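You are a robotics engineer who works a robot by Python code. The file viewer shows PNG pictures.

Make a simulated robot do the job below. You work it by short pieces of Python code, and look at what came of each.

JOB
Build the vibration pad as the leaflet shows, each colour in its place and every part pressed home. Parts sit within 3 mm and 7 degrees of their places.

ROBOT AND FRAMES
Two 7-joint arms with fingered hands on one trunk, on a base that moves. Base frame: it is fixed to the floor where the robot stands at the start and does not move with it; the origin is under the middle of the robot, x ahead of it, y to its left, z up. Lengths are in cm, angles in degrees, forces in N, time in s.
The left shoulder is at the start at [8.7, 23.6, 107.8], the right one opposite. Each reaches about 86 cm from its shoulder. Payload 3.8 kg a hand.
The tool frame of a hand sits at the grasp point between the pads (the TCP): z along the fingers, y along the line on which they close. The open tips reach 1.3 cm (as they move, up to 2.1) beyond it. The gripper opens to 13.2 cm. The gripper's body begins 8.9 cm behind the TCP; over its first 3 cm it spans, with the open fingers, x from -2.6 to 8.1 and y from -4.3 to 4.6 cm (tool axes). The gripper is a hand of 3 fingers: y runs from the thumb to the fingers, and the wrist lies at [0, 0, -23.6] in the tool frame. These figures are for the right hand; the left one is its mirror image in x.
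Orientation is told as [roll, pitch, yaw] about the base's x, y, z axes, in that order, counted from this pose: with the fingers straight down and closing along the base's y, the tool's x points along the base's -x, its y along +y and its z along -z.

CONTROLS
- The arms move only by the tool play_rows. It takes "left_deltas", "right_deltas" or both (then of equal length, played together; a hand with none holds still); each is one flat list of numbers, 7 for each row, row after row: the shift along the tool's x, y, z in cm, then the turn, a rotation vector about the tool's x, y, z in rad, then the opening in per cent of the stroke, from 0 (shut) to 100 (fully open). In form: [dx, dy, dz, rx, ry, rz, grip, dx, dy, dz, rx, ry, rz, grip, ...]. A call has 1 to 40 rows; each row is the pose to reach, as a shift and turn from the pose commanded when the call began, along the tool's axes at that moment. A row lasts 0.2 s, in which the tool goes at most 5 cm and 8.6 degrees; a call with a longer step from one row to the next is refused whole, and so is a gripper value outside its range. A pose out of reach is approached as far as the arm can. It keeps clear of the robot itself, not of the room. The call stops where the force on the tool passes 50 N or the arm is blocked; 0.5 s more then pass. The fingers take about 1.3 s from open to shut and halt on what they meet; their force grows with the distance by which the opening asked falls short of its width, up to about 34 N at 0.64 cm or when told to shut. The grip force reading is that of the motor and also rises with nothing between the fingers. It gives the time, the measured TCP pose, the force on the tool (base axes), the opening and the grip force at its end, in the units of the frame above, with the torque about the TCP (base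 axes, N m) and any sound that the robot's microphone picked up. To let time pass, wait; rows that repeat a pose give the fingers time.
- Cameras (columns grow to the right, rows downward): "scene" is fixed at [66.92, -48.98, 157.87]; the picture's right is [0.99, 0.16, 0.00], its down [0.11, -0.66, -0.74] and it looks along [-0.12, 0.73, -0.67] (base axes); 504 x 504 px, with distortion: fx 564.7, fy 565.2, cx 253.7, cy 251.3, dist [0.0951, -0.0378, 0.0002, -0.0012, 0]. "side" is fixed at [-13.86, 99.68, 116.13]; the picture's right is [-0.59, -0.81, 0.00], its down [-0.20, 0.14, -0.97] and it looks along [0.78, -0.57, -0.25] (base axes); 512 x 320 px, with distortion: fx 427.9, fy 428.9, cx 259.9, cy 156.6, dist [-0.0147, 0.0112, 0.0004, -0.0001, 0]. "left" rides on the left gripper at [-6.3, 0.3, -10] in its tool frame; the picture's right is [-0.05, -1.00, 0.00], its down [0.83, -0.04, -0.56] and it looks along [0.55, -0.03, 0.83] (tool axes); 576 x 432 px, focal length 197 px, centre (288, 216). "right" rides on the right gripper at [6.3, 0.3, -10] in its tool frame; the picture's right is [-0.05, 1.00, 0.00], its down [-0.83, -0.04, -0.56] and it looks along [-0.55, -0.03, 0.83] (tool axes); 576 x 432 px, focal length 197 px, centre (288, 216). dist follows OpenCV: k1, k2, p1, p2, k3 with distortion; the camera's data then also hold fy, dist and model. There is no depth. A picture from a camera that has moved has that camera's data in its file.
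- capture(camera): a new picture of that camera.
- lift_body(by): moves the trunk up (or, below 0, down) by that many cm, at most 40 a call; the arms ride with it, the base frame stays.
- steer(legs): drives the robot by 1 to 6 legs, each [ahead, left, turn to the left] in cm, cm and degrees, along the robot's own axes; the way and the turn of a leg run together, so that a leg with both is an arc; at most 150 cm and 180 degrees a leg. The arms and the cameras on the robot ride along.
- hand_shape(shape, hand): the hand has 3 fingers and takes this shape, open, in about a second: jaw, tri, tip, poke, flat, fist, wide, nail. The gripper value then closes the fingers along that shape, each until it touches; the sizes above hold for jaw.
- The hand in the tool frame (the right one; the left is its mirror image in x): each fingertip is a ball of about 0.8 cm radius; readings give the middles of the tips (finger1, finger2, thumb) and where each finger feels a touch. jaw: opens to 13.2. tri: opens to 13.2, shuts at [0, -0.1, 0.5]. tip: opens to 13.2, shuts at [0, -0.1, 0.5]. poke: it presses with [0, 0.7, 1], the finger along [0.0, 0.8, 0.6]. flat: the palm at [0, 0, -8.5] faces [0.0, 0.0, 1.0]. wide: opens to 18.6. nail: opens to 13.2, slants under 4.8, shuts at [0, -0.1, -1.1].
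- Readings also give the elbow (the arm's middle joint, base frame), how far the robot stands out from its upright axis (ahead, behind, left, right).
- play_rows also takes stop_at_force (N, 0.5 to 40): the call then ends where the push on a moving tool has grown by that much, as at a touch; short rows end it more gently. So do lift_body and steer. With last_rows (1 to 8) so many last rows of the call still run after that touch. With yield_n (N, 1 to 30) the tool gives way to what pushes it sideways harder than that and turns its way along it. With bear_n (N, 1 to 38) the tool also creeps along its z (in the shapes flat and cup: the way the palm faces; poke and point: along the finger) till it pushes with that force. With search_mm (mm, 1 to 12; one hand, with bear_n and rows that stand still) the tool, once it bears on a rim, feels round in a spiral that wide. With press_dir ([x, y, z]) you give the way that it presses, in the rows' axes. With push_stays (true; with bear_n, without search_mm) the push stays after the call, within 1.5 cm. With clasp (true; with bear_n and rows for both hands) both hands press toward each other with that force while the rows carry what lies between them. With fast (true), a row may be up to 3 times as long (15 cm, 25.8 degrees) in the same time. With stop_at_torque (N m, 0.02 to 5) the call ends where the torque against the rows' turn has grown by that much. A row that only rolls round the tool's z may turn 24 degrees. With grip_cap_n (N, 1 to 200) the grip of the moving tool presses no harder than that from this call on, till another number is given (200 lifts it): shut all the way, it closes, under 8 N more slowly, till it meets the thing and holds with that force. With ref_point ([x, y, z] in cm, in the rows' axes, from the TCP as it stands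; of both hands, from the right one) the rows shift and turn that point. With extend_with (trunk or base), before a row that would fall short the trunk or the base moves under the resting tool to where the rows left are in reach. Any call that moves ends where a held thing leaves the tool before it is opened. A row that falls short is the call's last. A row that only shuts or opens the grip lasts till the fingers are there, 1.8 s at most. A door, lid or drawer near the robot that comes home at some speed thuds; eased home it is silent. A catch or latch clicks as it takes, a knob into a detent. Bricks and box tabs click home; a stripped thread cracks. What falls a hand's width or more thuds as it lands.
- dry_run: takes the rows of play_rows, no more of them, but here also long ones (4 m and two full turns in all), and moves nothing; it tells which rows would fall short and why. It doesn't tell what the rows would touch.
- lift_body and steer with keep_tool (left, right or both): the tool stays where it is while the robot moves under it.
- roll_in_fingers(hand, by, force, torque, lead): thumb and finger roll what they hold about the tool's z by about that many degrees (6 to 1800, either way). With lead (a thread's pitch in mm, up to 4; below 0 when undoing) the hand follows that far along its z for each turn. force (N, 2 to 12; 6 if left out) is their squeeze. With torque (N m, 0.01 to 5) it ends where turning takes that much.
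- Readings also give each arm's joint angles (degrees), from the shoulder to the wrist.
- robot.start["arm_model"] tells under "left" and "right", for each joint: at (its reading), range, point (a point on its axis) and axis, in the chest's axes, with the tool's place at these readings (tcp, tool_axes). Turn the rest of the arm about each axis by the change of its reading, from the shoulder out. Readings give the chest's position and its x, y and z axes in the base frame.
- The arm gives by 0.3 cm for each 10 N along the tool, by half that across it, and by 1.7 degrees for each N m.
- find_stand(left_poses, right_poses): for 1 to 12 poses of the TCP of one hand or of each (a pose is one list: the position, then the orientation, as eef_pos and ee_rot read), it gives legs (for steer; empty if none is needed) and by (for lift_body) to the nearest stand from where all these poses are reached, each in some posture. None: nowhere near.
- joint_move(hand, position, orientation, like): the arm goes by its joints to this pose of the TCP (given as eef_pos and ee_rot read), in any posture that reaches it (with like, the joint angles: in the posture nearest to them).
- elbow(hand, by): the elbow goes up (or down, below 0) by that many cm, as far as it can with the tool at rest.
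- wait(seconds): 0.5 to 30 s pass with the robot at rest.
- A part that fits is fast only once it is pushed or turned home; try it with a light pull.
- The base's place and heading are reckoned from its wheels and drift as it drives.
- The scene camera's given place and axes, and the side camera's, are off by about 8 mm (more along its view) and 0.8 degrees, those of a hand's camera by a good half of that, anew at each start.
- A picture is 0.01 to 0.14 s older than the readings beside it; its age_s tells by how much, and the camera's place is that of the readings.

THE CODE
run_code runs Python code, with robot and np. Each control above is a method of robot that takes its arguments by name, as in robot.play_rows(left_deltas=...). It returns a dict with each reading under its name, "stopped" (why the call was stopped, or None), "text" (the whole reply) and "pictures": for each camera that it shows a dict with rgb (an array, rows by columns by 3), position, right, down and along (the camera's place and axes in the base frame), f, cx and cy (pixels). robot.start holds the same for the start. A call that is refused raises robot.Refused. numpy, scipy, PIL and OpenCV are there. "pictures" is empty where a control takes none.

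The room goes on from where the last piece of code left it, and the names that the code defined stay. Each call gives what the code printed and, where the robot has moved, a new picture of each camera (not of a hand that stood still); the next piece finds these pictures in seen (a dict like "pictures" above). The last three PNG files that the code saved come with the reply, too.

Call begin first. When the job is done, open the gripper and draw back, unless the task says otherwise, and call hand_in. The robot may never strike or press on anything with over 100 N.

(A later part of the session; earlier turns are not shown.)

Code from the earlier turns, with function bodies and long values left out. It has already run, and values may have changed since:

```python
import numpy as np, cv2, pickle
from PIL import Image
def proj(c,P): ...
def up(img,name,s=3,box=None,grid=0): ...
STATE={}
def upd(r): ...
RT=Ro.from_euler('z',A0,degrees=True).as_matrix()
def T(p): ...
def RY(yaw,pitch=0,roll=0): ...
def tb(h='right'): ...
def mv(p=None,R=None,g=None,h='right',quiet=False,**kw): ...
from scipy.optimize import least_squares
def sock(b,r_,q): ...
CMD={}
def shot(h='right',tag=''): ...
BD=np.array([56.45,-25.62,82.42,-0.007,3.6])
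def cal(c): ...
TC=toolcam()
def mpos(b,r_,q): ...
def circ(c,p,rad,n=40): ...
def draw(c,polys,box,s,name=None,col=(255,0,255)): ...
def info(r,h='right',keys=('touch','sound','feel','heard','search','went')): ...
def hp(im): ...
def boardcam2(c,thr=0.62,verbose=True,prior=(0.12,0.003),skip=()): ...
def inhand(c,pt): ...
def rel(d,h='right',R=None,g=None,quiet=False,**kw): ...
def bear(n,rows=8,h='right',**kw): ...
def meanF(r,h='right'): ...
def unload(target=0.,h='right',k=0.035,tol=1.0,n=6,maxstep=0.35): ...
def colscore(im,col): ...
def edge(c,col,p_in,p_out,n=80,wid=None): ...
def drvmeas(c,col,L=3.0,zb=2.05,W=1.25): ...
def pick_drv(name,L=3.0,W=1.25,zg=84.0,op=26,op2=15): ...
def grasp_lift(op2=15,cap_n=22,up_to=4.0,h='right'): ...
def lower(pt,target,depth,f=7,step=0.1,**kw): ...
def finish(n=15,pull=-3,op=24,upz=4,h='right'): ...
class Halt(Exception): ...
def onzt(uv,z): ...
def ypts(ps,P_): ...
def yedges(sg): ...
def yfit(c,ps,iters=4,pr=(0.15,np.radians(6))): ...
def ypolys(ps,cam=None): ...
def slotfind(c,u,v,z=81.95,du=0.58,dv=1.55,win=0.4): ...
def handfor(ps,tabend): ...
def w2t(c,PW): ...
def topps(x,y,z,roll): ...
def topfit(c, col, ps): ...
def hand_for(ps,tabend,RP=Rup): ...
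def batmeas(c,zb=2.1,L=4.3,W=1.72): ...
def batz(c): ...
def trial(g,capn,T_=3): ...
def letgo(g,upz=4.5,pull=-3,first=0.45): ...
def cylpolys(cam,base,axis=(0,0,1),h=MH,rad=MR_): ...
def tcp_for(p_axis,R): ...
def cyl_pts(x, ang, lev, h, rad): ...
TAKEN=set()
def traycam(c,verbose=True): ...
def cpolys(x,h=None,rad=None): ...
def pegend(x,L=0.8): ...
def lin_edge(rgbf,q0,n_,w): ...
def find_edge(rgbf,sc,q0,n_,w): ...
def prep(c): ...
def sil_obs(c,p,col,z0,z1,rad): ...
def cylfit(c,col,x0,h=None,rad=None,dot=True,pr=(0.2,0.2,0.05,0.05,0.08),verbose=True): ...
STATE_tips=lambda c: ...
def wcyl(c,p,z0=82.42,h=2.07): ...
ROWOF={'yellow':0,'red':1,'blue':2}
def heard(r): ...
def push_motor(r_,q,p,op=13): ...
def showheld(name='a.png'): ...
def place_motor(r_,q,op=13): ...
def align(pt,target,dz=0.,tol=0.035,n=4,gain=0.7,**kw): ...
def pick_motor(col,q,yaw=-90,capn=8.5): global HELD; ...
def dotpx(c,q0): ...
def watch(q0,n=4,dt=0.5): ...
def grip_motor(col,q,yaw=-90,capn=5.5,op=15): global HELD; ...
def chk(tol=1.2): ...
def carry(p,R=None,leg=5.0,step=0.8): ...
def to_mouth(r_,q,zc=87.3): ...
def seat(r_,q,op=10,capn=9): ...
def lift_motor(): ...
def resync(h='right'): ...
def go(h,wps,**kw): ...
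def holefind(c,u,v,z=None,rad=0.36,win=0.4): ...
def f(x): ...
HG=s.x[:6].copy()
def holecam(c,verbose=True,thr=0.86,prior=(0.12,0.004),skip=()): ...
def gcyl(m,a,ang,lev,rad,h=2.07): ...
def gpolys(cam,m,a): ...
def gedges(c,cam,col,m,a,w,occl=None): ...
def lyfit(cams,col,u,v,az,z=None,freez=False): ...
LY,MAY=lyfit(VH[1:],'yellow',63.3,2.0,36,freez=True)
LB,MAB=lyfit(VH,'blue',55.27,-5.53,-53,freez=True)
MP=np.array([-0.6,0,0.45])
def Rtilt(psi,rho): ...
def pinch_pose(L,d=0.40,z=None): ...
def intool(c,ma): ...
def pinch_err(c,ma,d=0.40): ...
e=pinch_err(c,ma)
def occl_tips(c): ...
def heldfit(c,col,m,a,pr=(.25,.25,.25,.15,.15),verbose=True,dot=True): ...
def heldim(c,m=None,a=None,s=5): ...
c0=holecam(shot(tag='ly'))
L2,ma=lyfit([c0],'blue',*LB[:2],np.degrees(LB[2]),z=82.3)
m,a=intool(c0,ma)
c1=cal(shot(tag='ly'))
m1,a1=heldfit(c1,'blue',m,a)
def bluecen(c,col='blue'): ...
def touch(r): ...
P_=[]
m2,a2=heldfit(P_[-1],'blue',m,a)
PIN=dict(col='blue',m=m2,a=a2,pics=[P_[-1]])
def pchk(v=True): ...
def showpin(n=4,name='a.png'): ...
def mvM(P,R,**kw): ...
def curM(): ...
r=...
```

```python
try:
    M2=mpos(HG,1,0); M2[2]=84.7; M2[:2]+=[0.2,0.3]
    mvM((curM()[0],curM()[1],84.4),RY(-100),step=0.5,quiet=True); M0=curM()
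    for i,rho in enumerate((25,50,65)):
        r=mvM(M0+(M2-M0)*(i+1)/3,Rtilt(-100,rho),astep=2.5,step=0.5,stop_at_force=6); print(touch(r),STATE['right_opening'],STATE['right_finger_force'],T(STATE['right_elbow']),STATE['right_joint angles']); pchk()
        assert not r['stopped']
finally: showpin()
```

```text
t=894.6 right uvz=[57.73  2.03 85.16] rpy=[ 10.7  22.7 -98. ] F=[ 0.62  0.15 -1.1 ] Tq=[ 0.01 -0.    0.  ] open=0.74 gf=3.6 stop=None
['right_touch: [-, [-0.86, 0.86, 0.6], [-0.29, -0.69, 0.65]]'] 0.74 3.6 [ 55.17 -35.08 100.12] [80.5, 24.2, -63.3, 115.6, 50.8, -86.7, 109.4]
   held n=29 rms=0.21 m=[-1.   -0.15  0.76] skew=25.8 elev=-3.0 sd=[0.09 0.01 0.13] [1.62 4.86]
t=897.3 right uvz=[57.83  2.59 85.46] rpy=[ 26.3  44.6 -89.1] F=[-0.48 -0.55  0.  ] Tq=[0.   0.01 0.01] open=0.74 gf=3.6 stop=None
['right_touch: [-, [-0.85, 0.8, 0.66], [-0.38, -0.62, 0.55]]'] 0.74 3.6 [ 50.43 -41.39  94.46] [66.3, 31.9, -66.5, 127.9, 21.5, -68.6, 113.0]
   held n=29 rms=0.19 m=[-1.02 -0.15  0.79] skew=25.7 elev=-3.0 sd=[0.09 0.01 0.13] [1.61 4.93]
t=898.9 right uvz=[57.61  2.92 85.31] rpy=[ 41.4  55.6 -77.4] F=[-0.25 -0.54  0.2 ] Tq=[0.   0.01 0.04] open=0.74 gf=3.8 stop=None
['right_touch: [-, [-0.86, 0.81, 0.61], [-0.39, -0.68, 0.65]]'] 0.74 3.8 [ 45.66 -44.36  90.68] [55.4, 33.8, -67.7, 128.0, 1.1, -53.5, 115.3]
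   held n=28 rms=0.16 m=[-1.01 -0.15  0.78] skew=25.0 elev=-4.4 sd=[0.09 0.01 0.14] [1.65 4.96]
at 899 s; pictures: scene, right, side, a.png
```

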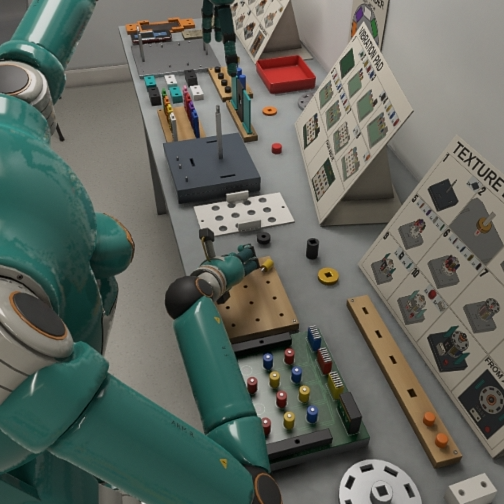

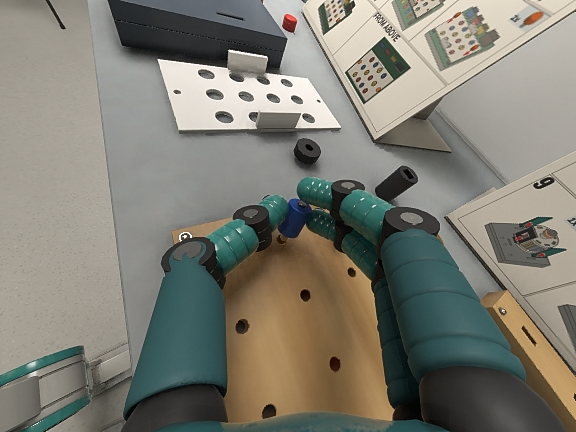

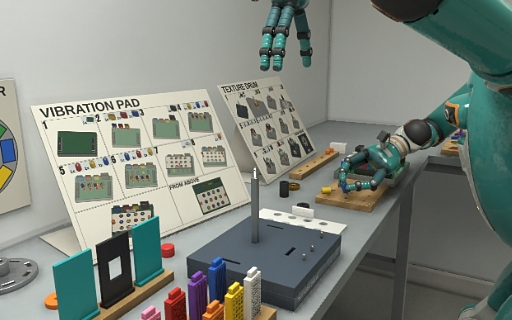

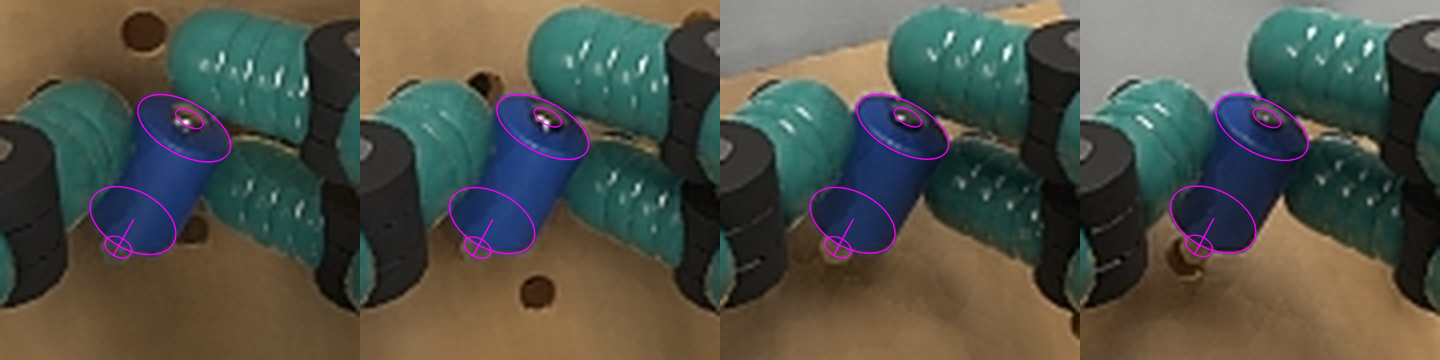

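```python
def pegw(c,ma,L=1.75):
    m,a=ma; return inhand(c,m-a*L), RT.T@c['tR']@a
def holeview(c,ma,hole,s=8):
    box=(260,195,320,260); return draw(c,gpolys(TC,*ma)[3:]+[circ(c,hole,0.36)],box,s)
try:
    r=robot.elbow(hand='right',by=4); upd(r); print(r['stopped'],T(STATE['right_elbow'])); tb()
    r=mvM(curM(),Rtilt(-100,75),astep=2.5,stop_at_force=5); print(touch(r),T(STATE['right_elbow'])); pchk()
    HO=mpos(HG,1,0)
    MM=np.mean([c['ma'][0] for c in PIN['pics'][-8:]],0); AA=np.mean([c['ma'][1] for c in PIN['pics'][-8:]],0); print(MM,AA)
    c=holecam(PIN['pics'][-1],skip=((1,0),)); print(pegw(c,(MM,AA)),HO)
    cs=robot.capture(camera='side')['pictures']['side']
    Image.fromarray(np.hstack([up(c,None,8,(260,195,320,260)),holeview(c,(MM,AA),HO)])).save('a.png')
    up(cs,'b.png',8,(310,140,420,215))
finally: pass
```

```text
None [ 49.51 -44.43  94.9 ]
t=900.0 right uvz=[57.61  2.94 85.28] rpy=[ 40.9  55.9 -77.9] F=[ 0.33  0.95 -0.8 ] Tq=[-0.01  0.03  0.01] open=0.74 gf=4.0 stop=None
t=901.3 right uvz=[57.7   2.95 85.36] rpy=[ 56.5  61.7 -64.2] F=[-0.07  0.8  -0.2 ] Tq=[0.03 0.03 0.  ] open=0.74 gf=3.9 stop=None
['right_touch: [-, [-0.87, 0.87, 0.58], [-0.29, -0.72, 0.56]]'] [ 46.06 -45.76  91.52]
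   held n=28 rms=0.14 m=[-1.   -0.15  0.78] skew=25.1 elev=-4.6 sd=[0.09 0.01 0.14] [1.62 4.91]
[-0.97 -0.14  0.72] [ 0.9   0.43 -0.06]
   holes 4 rms 0.09 tcp [57.65  2.88 85.25] vis-read [-0.08 -0.04 -0.07]
(array([57.88,  2.84, 82.44]), array([0.14, 0.15, 0.98])) [57.82  2.68 81.5 ]
at 901 s; pictures: scene, right, side, a.png, b.png
```

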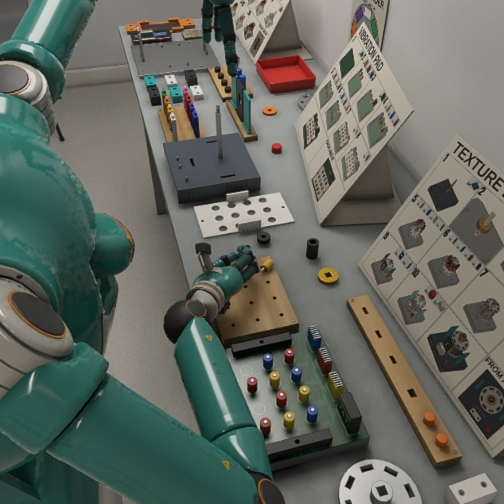

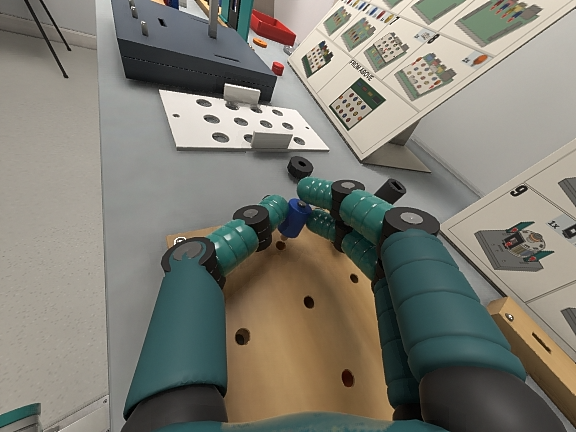

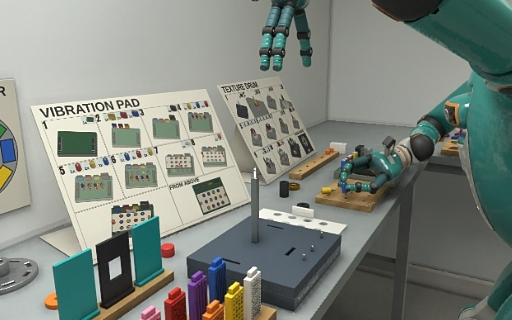

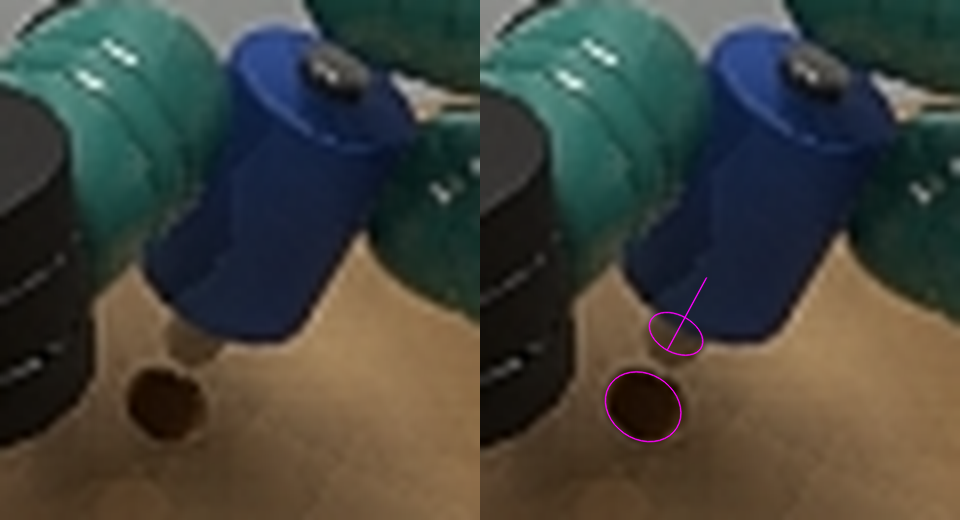

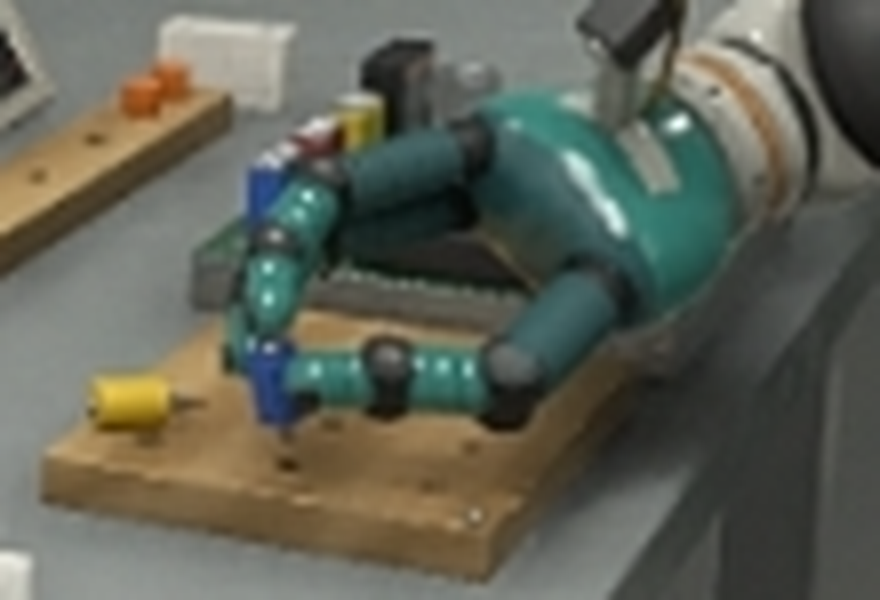

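```python
def pin_to(HO,hole,z,n=3,tol=0.04):
    for i in range(n):
        c=holecam(shot(tag='ly'),skip=(hole,),verbose=False); p,a=pegw(c,(MM,AA)); e=np.array([HO[0],HO[1],z])-p; print('   pin',p,'err',e)
        if np.abs(e[:2]).max()<tol and abs(e[2])<0.08: break
        if i<n-1: rel(e*(0.85 if i else 1),step=0.2,hold=1,quiet=True,stop_at_force=3)
    return c
c=pin_to(HO,(1,0),81.9); tb(); print(touch(robot.wait(seconds=.5)))
cs=robot.capture(camera='side')['pictures']['side']
Image.fromarray(np.hstack([up(c,None,8,(260,195,320,260)),holeview(c,(MM,AA),HO)])).save('a.png')
up(cs,'b.png',10,(320,165,400,215))
```

```text
pin [57.88  2.84 82.45] err [-0.07 -0.16 -0.55]
   pin [57.8   2.7  81.93] err [ 0.01 -0.03 -0.03]
t=902.2 right uvz=[57.5   2.75 84.68] rpy=[ 56.5  61.7 -64.4] F=[-0.16 -0.59  0.6 ] Tq=[0.01 0.03 0.02] open=0.74 gf=4.0 stop=None
['right_touch: [-, [-0.89, 0.76, 0.58], [-0.29, -0.59, 0.54]]']
at 903 s; pictures: scene, right, side, a.png, b.png
```

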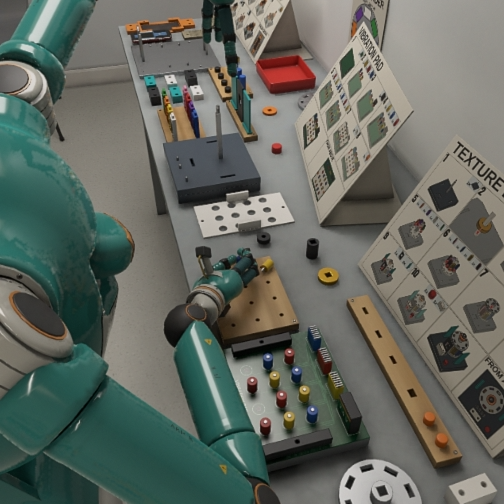

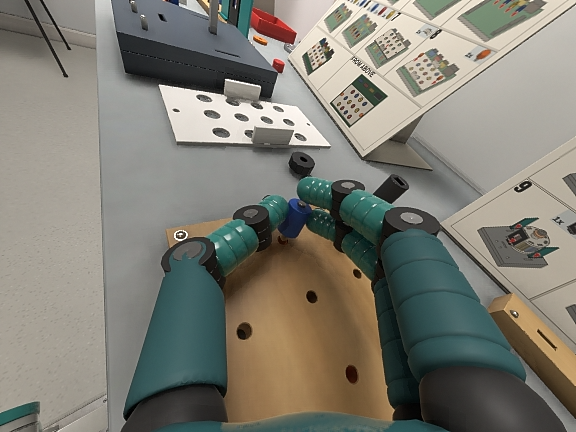

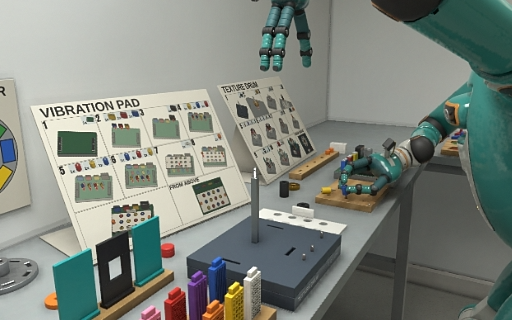

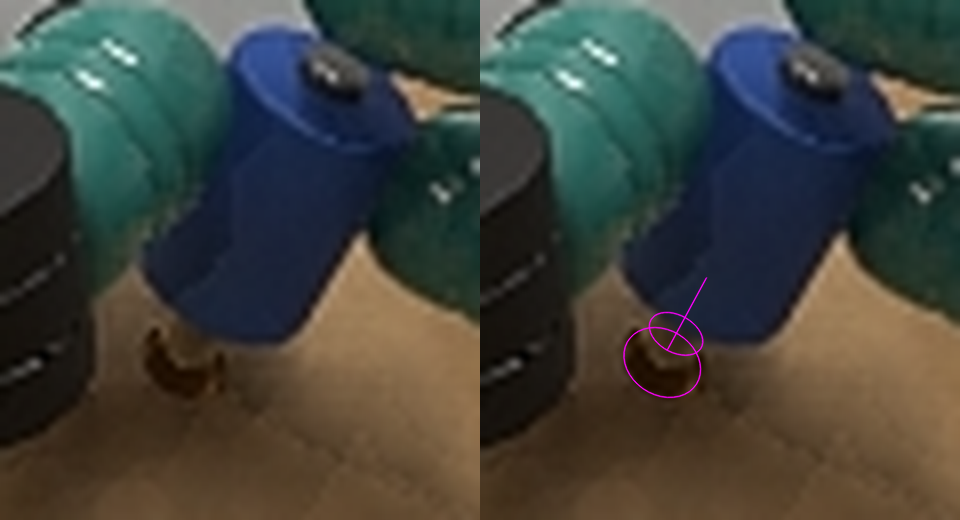

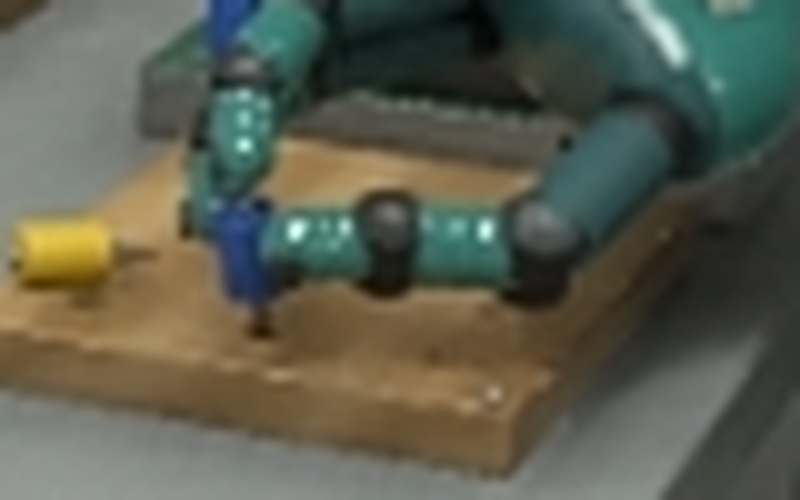

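```python
ims=[]
for d in ((0,0,-0.45),(-0.03,-0.03,-0.5)):
    r=rel(d,step=0.06,stop_at_force=2); print(touch(r))
    c=holecam(shot(tag='ly'),skip=((1,0),),verbose=False); print(pegw(c,(MM,AA))); heldfit(c,'blue',MM,AA); ims.append(up(c,None,8,(260,195,320,260)))
    if r['stopped']: break
cs=robot.capture(camera='side')['pictures']['side']
Image.fromarray(np.hstack(ims)).save('a.png')
up(cs,'b.png',10,(320,165,400,215))
```

```text
t=904.6 right uvz=[57.7   2.71 84.37] rpy=[ 56.5  61.5 -64.3] F=[ 0.44  0.24 -0.3 ] Tq=[ 0.   -0.04  0.  ] open=0.74 gf=3.6 stop=None
['right_touch: [-, [-0.94, 0.8, 0.63], [-0.33, -0.7, 0.65]]']
(array([57.78,  2.61, 81.47]), array([0.14, 0.15, 0.98]))
   held n=28 rms=0.23 m=[-1.01 -0.15  0.79] skew=24.7 elev=-4.7 sd=[0.09 0.01 0.14] [1.61 4.77]
t=906.6 right uvz=[57.58  2.73 83.92] rpy=[ 56.6  61.7 -64.3] F=[-0.8  -0.07  1.3 ] Tq=[-0.03 -0.01 -0.01] open=0.74 gf=3.6 stop=None
['right_touch: [-, [-0.84, 0.79, 0.62], [-0.38, -0.75, 0.66]]']
(array([57.75,  2.6 , 81.01]), array([0.14, 0.15, 0.98]))
   held n=26 rms=0.20 m=[-0.97 -0.14  0.74] skew=25.5 elev=-4.9 sd=[0.09 0.01 0.14] [1.66 4.71]
at 907 s; pictures: scene, right, side, a.png, b.png
```

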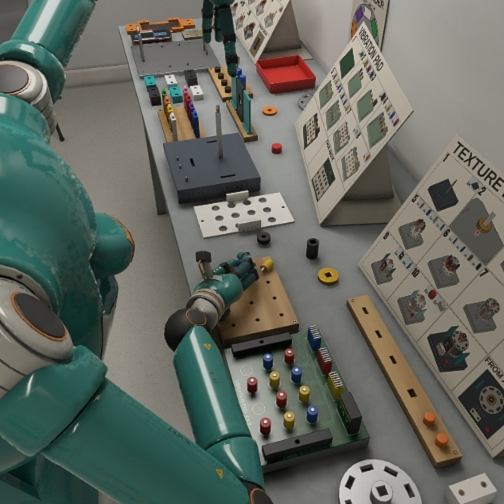

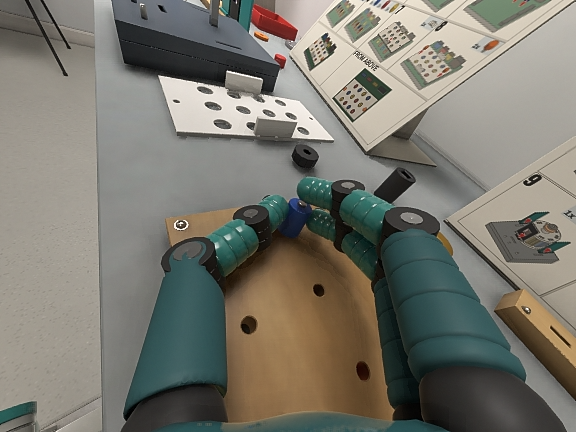

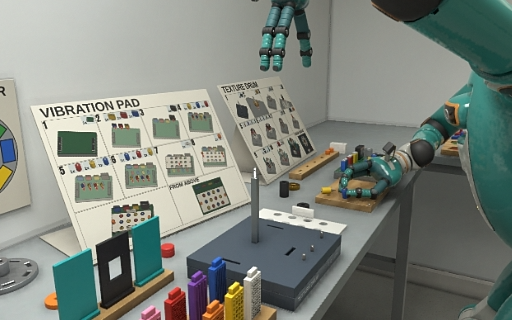

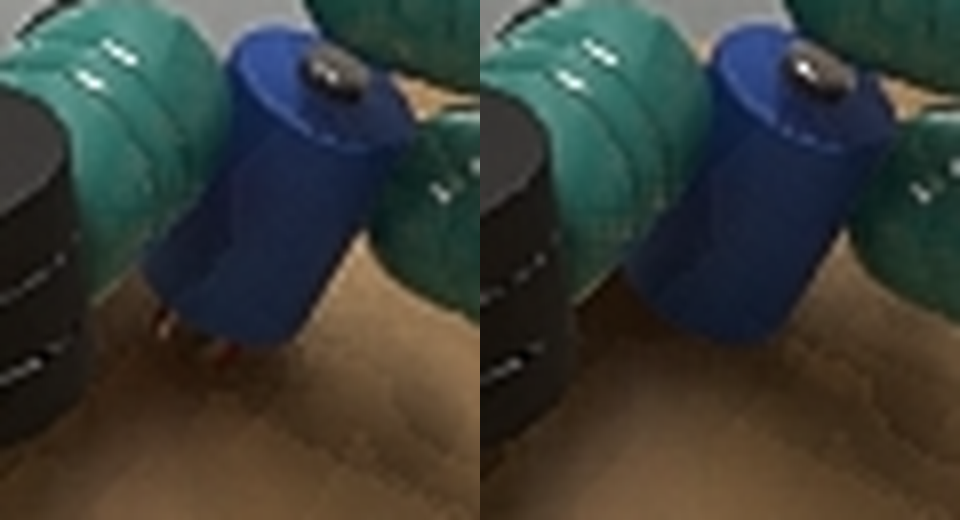

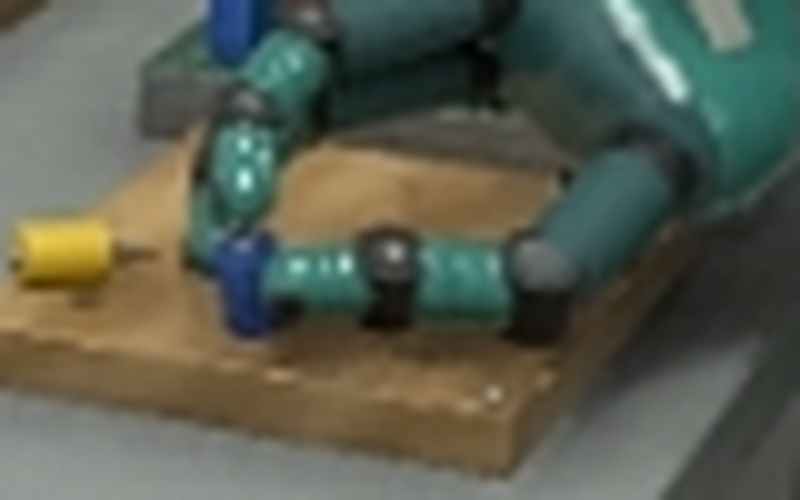

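```python
r=rel((0,0,0),g=12,hold=3); print(touch(r)); ims=[up(shot(),None,6,(250,180,330,260))]
r=rel((0,0,3.2),step=0.4,stop_at_force=3); c=holecam(shot(tag='ly'),skip=((1,0),))
ims.append(draw(c,wcyl(c,HO,z0=81.5),(230,200,310,280),6))
Image.fromarray(np.hstack(ims)).save('a.png')
```

```text
t=908.2 right uvz=[57.6   2.73 83.87] rpy=[ 56.5  61.7 -64.4] F=[ 0.08  0.4  -0.7 ] Tq=[0.05 0.03 0.  ] open=1.53 gf=0.0 stop=None
[]
t=910.4 right uvz=[57.6   2.59 87.11] rpy=[ 56.5  61.6 -64.4] F=[ 0.26  0.32 -0.5 ] Tq=[-0.02 -0.01 -0.02] open=1.53 gf=0.0 stop=None
   holes 6 rms 0.08 tcp [57.56  2.6  87.01] vis-read [-0.07  0.02 -0.02]
at 910 s; pictures: scene, right, side, a.png
```

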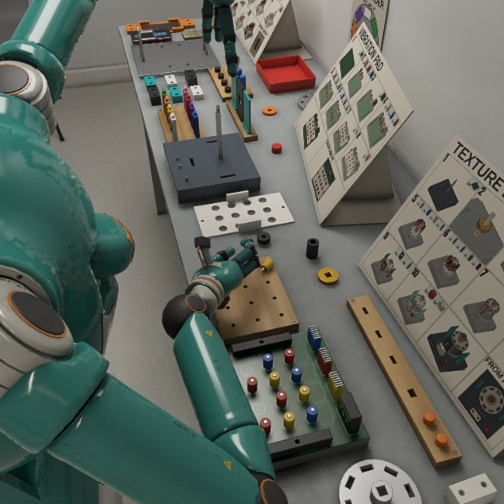

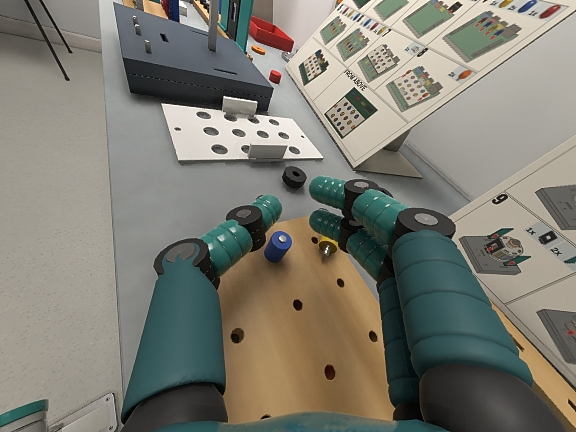

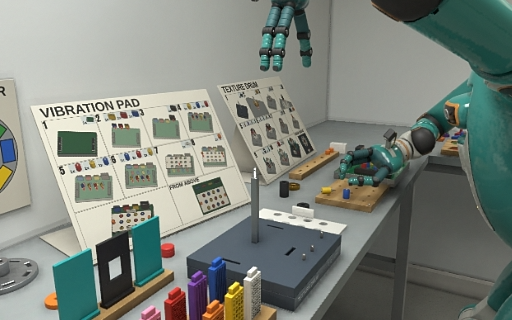

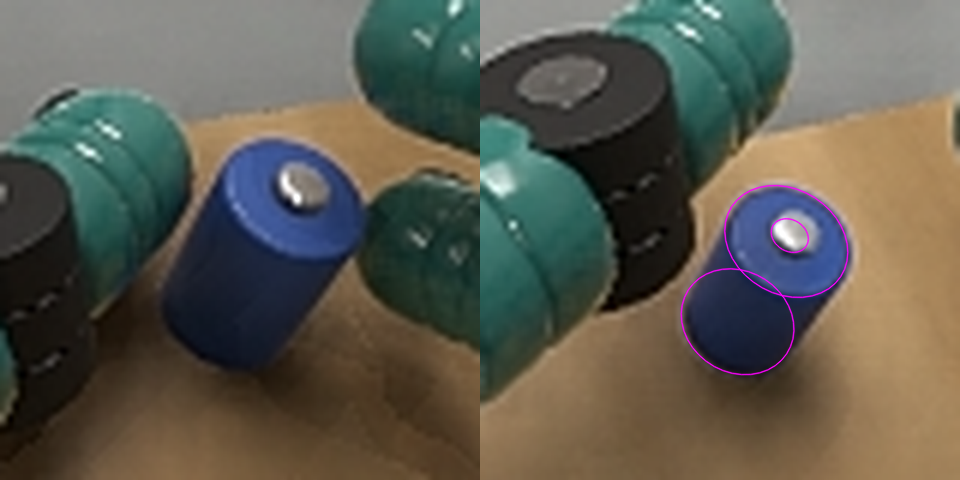

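```python
rel((0,0,1.5),step=1,quiet=True)
for rho in (50,25,0): mvM((57.8,2.0,88.5),Rtilt(-100,rho),astep=5,quiet=True)
print(STATE['right_joint angles'],T(STATE['right_elbow']))
ROWOF['blue']=1; TAKEN.discard((1,0))
try:
    grip_motor('blue',0,capn=6); lift_motor()
    p=T(CMD['right'][0])
    carry((p[0],-1.2,p[2]),leg=2.0,step=0.5)
    rel((0,0,87.6-p[2]),step=0.5,quiet=True); print(chk())
    carry((p[0]+0.5,1.0,87.6),leg=3,step=0.5)
    carry((55.5,-12,87.6),leg=4,step=0.6)
finally: showheld()
```

```text
[104.8, 17.5, -71.9, 91.9, 85.3, -92.2, 105.8] [ 58.   -27.33 111.75]
   before grip [-0.    0.35  0.81]
t=920.7 right uvz=[57.49  2.57 83.44] rpy=[  3.    0.2 -90.2] F=[-0.8  -0.07 -1.  ] Tq=[-0.01  0.   -0.03] open=0.62 gf=5.9 stop=None
    [[0.58, 0.8, 0.45], [-0.73, 0.81, 0.54], [0.02, -0.49, 0.53]]
   blue fit n=49 rms=0.48 mid=[0.   0.36 0.81] tilt=[-1.94  3.03] peg=[0.06 0.26] dot=[303.4 215. ]
   dot [303.41 214.98] range [0.01 0.  ] grip 5.9 open 0.62
   blue fit n=50 rms=0.53 mid=[0.01 0.36 0.82] tilt=[-2.49  3.  ] peg=[0.09 0.26] dot=[303.4 215.1]
    [0.02 0.12]
   carry drift [[-0.17, -0.29], [-0.54, -0.25]]
[-0.53 -0.25]
   carry drift [[-0.51, -0.27]]
Traceback (most recent call last):
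  File "code129", line 11, in <module>
    carry((55.5,-12,87.6),leg=4,step=0.6)
    ~~~~~^^^^^^^^^^^^^^^^^^^^^^^^^^^^^^^^
  File "code102", line 4, in carry
    mv(p0+(p-p0)*i/n,R if i==n else None,step=step,astep=2.0,quiet=True); out.append(chk().tolist())
                                                                                     ~~~^^
  File "code101", line 3, in chk
    if d is None or np.abs(d-HELD['dot']).max()>tol: raise Halt(f'motor moved in the grip {d} {HELD["dot"]}')
                                                     ^^^^^^^^^^^^^^^^^^^^^^^^^^^^^^^^^^^^^^^^^^^^^^^^^^^^^^^^
Halt: motor moved in the grip [301.77 214.24] [303.42 215.07]
at 932 s; pictures: scene, right, side, a.png
```

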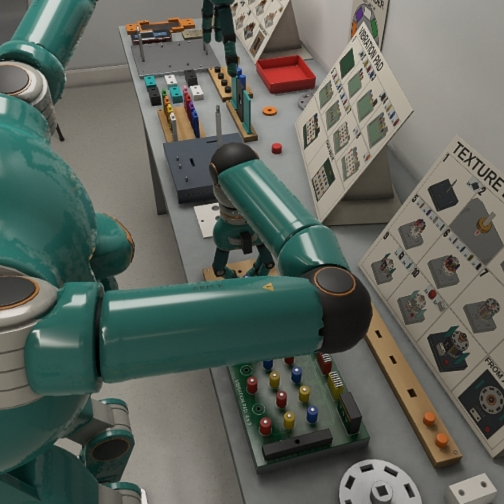

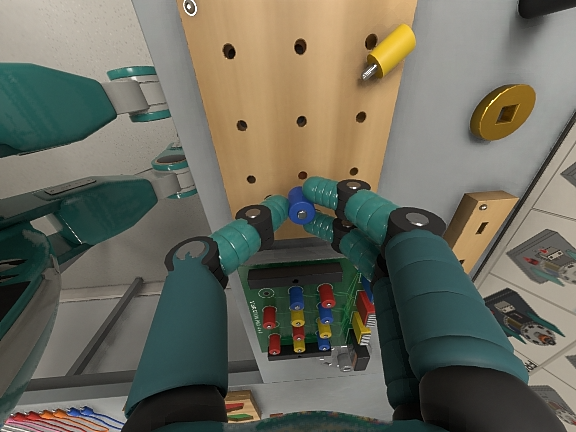

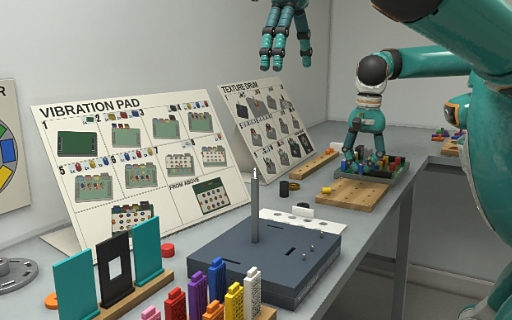

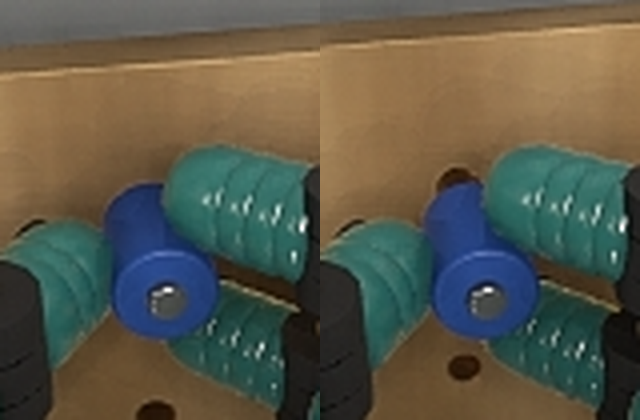

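```python
o=watch(HELD['dot'],4); print(STATE['right_fingertips'],STATE['right_touch'])
c=cal(shot(tag='mot')); x=cylfit(c,'blue',HELD['x'],pr=(.2,.2,.05,.03,.05)); HELD['pics'].append(c); showheld()
```

```text
dot [302.29 214.58] range [1.04 0.75] grip 6.0 open 0.76
[[1.26, 1.22, 0.54], [-1.2, 1.08, 0.49], [0.0, -1.17, 0.43]] [[0.52, 0.76, 0.38], [-0.75, 0.7, 0.51], [-0.02, -0.49, 0.39]]
   blue fit n=50 rms=0.51 mid=[-0.04  0.35  0.83] tilt=[-1.15  2.3 ] peg=[0.   0.28] dot=[302.8 215. ]
at 934 s; pictures: scene, side, a.png
```

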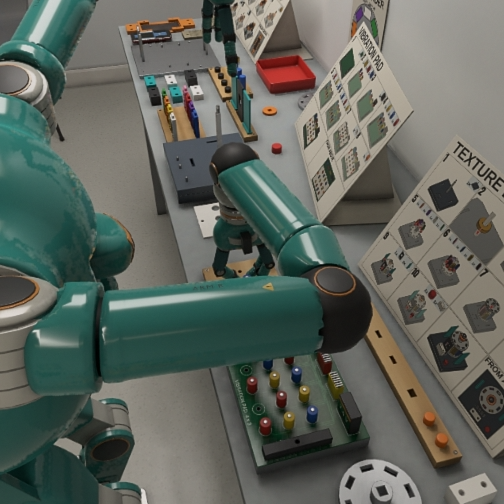

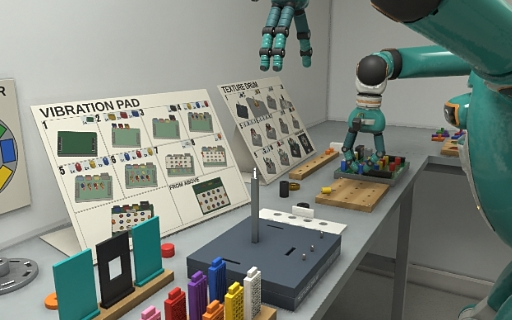

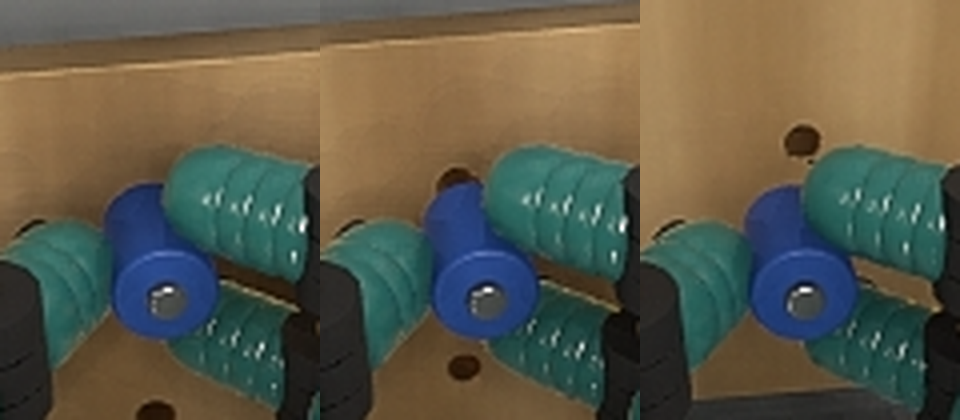

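```python
HELD['x']=x; HELD['dot']=np.array([302.5,214.7])
def chk(tol=2.0):
    d=dotpx(shot(tag='w'),HELD['dot']); 
    if d is None or np.abs(d-HELD['dot']).max()>tol: raise Halt(f'motor moved in the grip {d} {HELD["dot"]}')
    return np.round(d-HELD['dot'],2)
def to_mouth(r_,q,zc=87.3):
    col=HELD['col']; tg=sock(BD,r_,q)
    def est(x): x=x.copy(); x[3]+=np.radians(1.2); x[0]-=0.015; return x,pegend(x)
    x,pe=est(HELD['x'])
    R=RY(HELD['yaw'],float(np.clip(np.degrees(x[3]),-4,4)),float(np.clip(np.degrees(x[4]),0,5)))
    z=T(CMD['right'][0])[2]
    if z<zc-.1: rel((0,0,zc-z),step=0.6,quiet=True); chk()
    pt=np.array([tg[0],tg[1],82.95])-RT.T@R@pe
    carry((pt[0],pt[1],zc),R)
    r=mv(pt,step=0.5,stop_at_force=3,quiet=True); assert not r['stopped']
    c=cal(shot(tag='mot')); x2=cylfit(c,col,HELD['x'],pr=(.2,.2,.02,.008,.03)); chk(); pe=(pe+est(x2)[1])/2
    c,p=align(pe,tg,dz=-0.08,tol=0.06,n=3)
    assert np.abs(p[:2]-tg[:2]).max()<0.12 and p[2]<83.3
    c,p=lower(pe,tg,p[2]-81.7,f=3,step=0.07); HELD['pics'].append(c); HELD['tg']=tg; HELD['pe']=pe; HELD['p']=p
    print('   dot shift',chk(2.5))
    if p[2]>82.38 or np.abs(p[:2]-tg[:2]).max()>0.12: raise Halt('pin not in the mouth')
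try:
    carry((54.4,-19,87.6),leg=4,step=0.6); carry((54.4,-26,87.6),leg=4,step=0.6)
    to_mouth(2,2,zc=87.6); seat(2,2)
finally: showheld()
```

```text
carry drift [[0.35, 0.22], [0.39, 0.19], [0.33, 0.25], [0.39, 0.23]]
   carry drift [[0.42, 0.26], [0.45, 0.34]]
   carry drift [[0.44, 0.38]]
   blue fit n=49 rms=0.84 mid=[-0.03  0.35  0.82] tilt=[-1.55  2.83] peg=[0.02 0.25] dot=[303.  215.1]
patches [1, 8, 10, 13, 16, 17, 18, 20, 21, 22] rms 0.05 tcp(vis) [ 52.52 -27.31  85.64] rpy [  2.35  -0.24 -89.63] vis-read [0.05 0.09 0.04]
   at [ 52.9  -27.36  82.97] err [-0.06 -0.04]
t=949.1 right uvz=[ 52.49 -27.48  84.85] rpy=[  2.3  -0.3 -89.7] F=[-0.03 -0.54  0.7 ] Tq=[-0.    0.01 -0.02] open=0.67 gf=6.2 stop=stopped in row 15 (right hand): the force on the tool changed by as much as was asked; the commanded pose now lies on the row's line, as far along as the tool got
   now [ 52.9  -27.41  82.24] err [-0.06  0.02]
   dot shift [0.47 0.19]
   grip 8.9 [ 52.9  -27.4   82.24] [0.68 0.19]
   >> ['heard: snap']
t=953.9 right uvz=[ 52.48 -27.35  83.96] rpy=[  2.6  -0.2 -89.7] F=[-0.85 -1.81  9.6 ] Tq=[-0.01 -0.03 -0.01] open=0.74 gf=8.9 stop=None
   pin end [ 52.83 -27.38  81.4 ]
   unload: z 84.16 F [ 0.63 -0.47 -1.4 ] []
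   unload: z 84.18 F [-0.2  -2.15 -2.47] []
   pull [-0.2  -2.15 -2.47] rose 0.17
   unload: z 84.16 F [-0.47 -1.35 -0.98] []
t=961.5 right uvz=[ 52.47 -27.29  87.57] rpy=[  2.4  -0.2 -89.7] F=[-0.06  0.58  0.6 ] Tq=[ 0.   -0.02  0.  ] open=1.22 gf=0.2 stop=None
   top offset [0.   0.05]
at 961 s; pictures: scene, right, side, a.png
```

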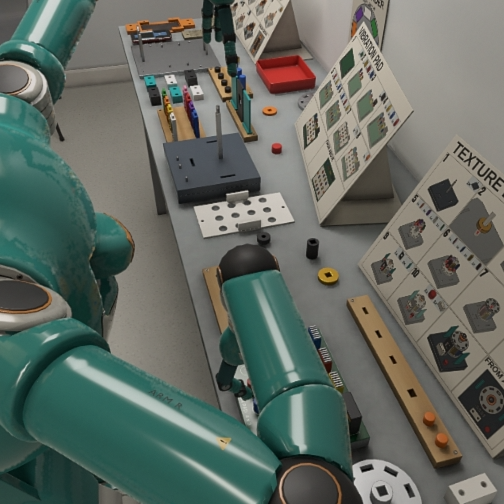

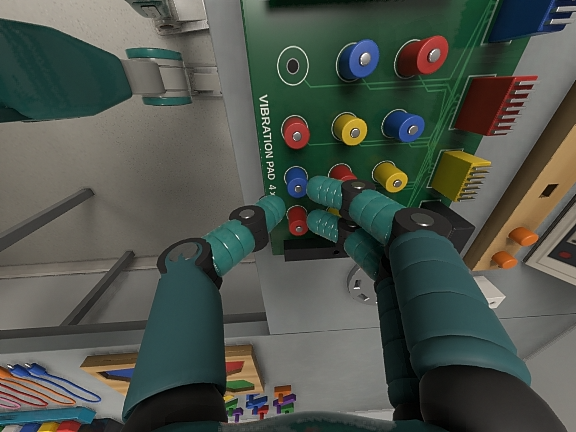

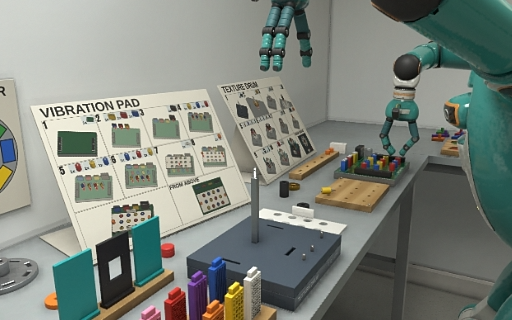

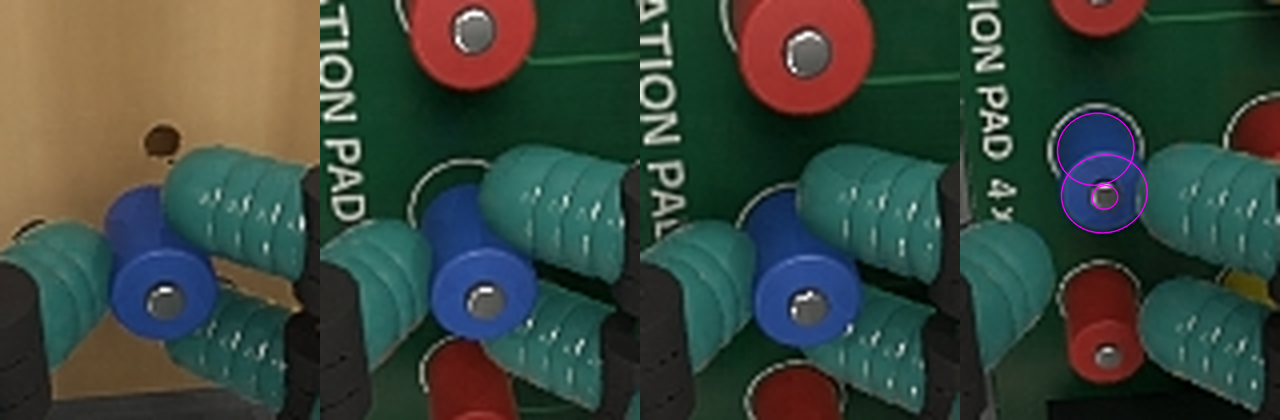

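```python
p,R,psi=pinch_pose(LY,z=88); print(p,psi)
rel((0,0,1),quiet=True); mv(p,R,13,step=2.5,quiet=True); p[2]=84.9; mv(p,step=1)
c=holecam(shot(tag='ly')); L2,ma=lyfit([c],'yellow',*LY[:2],np.degrees(LY[2]),z=82.3); e=pinch_err(c,MAY); pinch_err(c,ma)
assert np.abs(e).max()<0.3
rel(RT.T@CMD['right'][1]@(0.8*e),quiet=True)
r=rel((0,0,-1.4),step=0.4,stop_at_force=2); assert not r['stopped']
c=holecam(shot(tag='ly')); L2,ma=lyfit([c],'yellow',*LY[:2],np.degrees(LY[2]),z=82.3); e=pinch_err(c,MAY); pinch_err(c,ma)
rel(RT.T@CMD['right'][1]@(0.8*e),quiet=True)
r=rel((0,0,-0.6),step=0.05,stop_at_force=2)
r=robot.wait(seconds=0.5); upd(r); print(meanF(r),STATE['right_fingertips'],touch(r))
c0=holecam(shot(tag='ly')); L2,ma=lyfit([c0],'yellow',*LY[:2],np.degrees(LY[2]),z=82.3); e=pinch_err(c0,ma); pinch_err(c0,MAY)
q=proj(c0,ma[0])[0]; draw(c0,gpolys(c0,*ma),(int(q[0])-70,int(q[1])-55,int(q[0])+70,int(q[1])+65),6,'a.png');
```

```text
[63.82  2.72 88.  ] -118.99167752897213
t=966.2 right uvz=[63.87  2.83 84.89] rpy=[  -0.1    0.1 -119.1] F=[-0.52 -0.64  0.2 ] Tq=[-0.02  0.01 -0.03] open=1.67 gf=0.1 stop=None
   holes 8 rms 0.07 tcp [63.86  2.77 84.84] vis-read [-0.05 -0.01 -0.03]
   yellow lying at [63.16  1.93 82.3 ] az 38.1 n 65 rms 0.51
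   pinch point off [-0.07 -0.01] along e,l -0.07 -0.02 axis z in tool 2.55 skew 24.4
   pinch point off [-0.11  0.  ] along e,l -0.1 -0.05 axis z in tool 2.54 skew 22.8
t=967.9 right uvz=[63.71  2.8  83.5 ] rpy=[   0.     0.3 -119.1] F=[-0.03 -0.54  0.3 ] Tq=[ 0.02  0.   -0.02] open=1.67 gf=0.0 stop=None
   holes 8 rms 0.07 tcp [63.82  2.68 83.49] vis-read [ 0.06 -0.01 -0.03]
   yellow lying at [63.14  1.94 82.3 ] az 36.5 n 71 rms 0.28
   pinch point off [ 0.02 -0.01] along e,l 0.02 0.02 axis z in tool 1.2 skew 24.3
   pinch point off [-0.02 -0.01] along e,l -0.02 0.0 axis z in tool 1.19 skew 24.3
t=971.0 right uvz=[63.74  2.72 83.07] rpy=[   0.     0.2 -119.1] F=[-0.01  0.45 -0.8 ] Tq=[ 0.   -0.01 -0.02] open=1.69 gf=0.1 stop=stopped in row 12 (right hand): the force on the tool changed by as much as was asked; the commanded pose now lies on the row's line, as far along as the tool got
[-0.4   0.2   0.67] [[1.15, 1.6, 0.45], [-1.23, 1.61, 0.45], [-0.03, -1.82, 0.39]] []
   holes 8 rms 0.06 tcp [63.81  2.7  83.05] vis-read [ 0.05  0.   -0.09]
   yellow lying at [63.12  1.94 82.3 ] az 36.3 n 70 rms 0.46
   pinch point off [-0.04 -0.02] along e,l -0.04 0.0 axis z in tool 0.75 skew 24.6
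   pinch point off [0.02 0.  ] along e,l 0.02 0.01 axis z in tool 0.75 skew 24.4
at 972 s; pictures: scene, right, side, a.png
```

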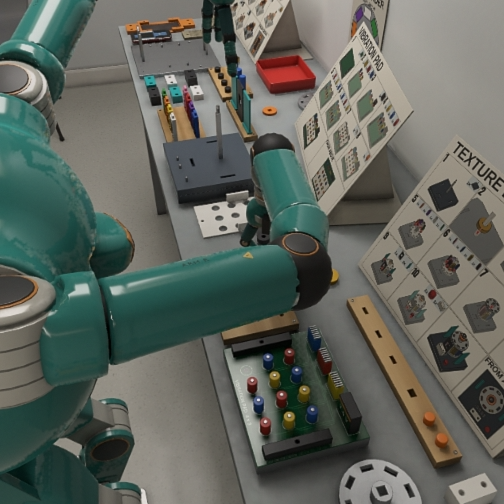

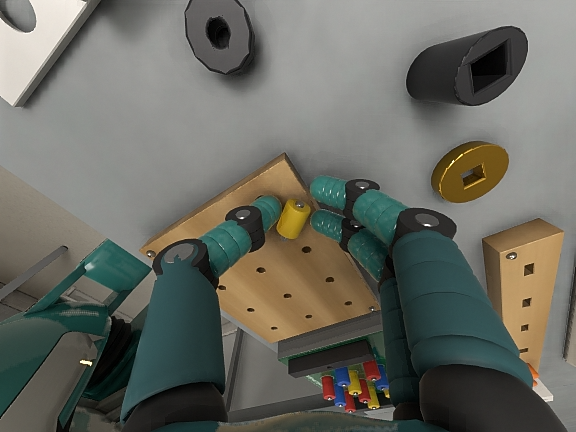

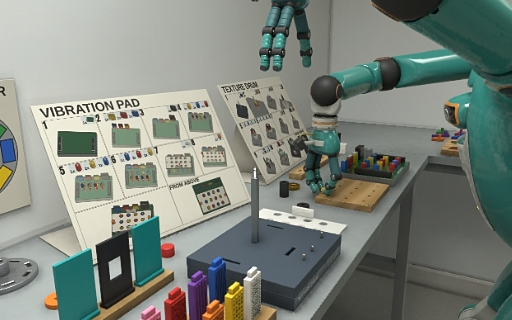

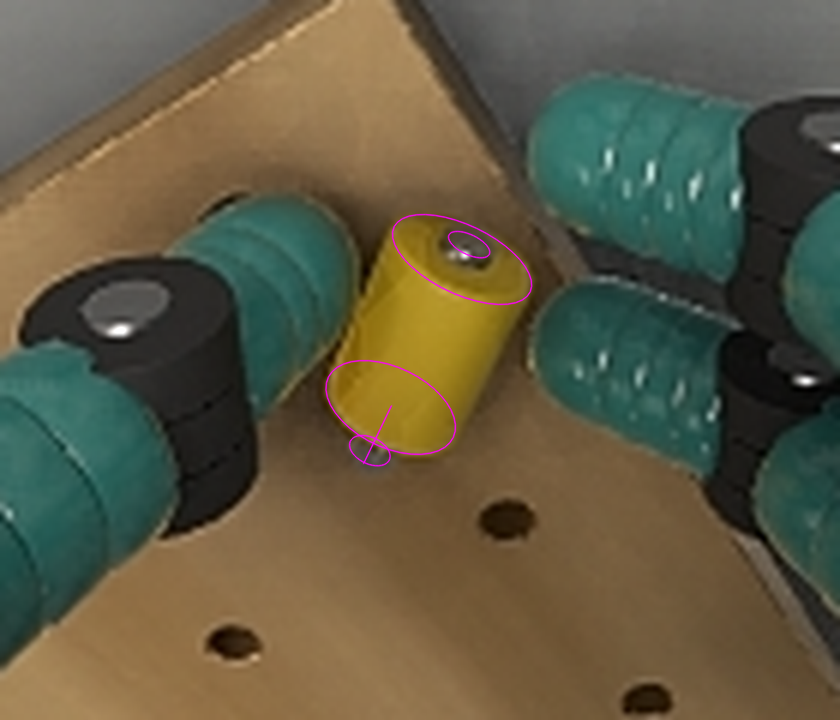

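```python
m,a=intool(c0,MAY)
r=rel((0,0,-0.05),hold=2); print(meanF(r))
r=rel((0,0,0),g=3,grip_cap_n=4,hold=5); print(meanF(r),STATE['right_fingertips'],touch(r))
PIN=dict(col='yellow',m=m,a=a,pics=[]); pchk()
assert touch(r) and touch(r)[0].count('[')==3
r=rel((0,0,0.45),step=0.15,hold=1); print(touch(r)); pchk()
for i in range(2):
    r=robot.wait(seconds=1.0); upd(r); print(STATE['right_opening'],STATE['right_finger_force'],touch(r)); pchk()
showpin()
```

```text
t=972.2 right uvz=[63.75  2.72 83.07] rpy=[   0.     0.3 -119.1] F=[-0.85  0.07 -0.2 ] Tq=[-0.02  0.01  0.01] open=1.69 gf=0.0 stop=None
[0.46 0.26 0.79]
t=973.6 right uvz=[63.76  2.72 83.09] rpy=[   0.1    0.2 -119.1] F=[0.49 0.1  2.9 ] Tq=[-0.04 -0.03  0.  ] open=0.81 gf=4.0 stop=None
[ 0.16 -0.14  1.25] [[1.26, 1.03, 0.39], [-1.25, 1.39, 0.58], [-0.04, -1.3, 0.42]] ['right_touch: [-, [-0.99, 0.98, 0.95], [-0.34, -0.6, 0.57]]']
   held n=43 rms=0.68 m=[-0.88 -0.11  0.57] skew=25.6 elev=-4.2 sd=[0.07 0.01 0.11] [1.64 4.5 ]
t=974.8 right uvz=[63.73  2.74 83.53] rpy=[   0.     0.2 -119.1] F=[-0.95  0.33 -0.1 ] Tq=[-0.    0.01  0.  ] open=0.64 gf=4.3 stop=None
['right_touch: [-, [-0.9, 0.84, 0.73], [-0.3, -0.61, 0.47]]']
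   held n=33 rms=0.45 m=[-0.92 -0.13  0.68] skew=24.9 elev=-4.9 sd=[0.08 0.01 0.13] [1.76 4.88]
0.64 4.0 ['right_touch: [-, [-0.81, 0.8, 0.66], [-0.26, -0.66, 0.57]]']
   held n=32 rms=0.42 m=[-0.94 -0.13  0.71] skew=25.0 elev=-4.0 sd=[0.08 0.02 0.13] [1.81 4.99]
0.64 4.2 ['right_touch: [-, [-0.88, 0.84, 0.72], [-0.28, -0.61, 0.52]]']
   held n=35 rms=0.33 m=[-0.95 -0.12  0.73] skew=26.2 elev=-2.5 sd=[0.07 0.01 0.11] [1.61 4.75]
at 977 s; pictures: scene, right, side, a.png
```

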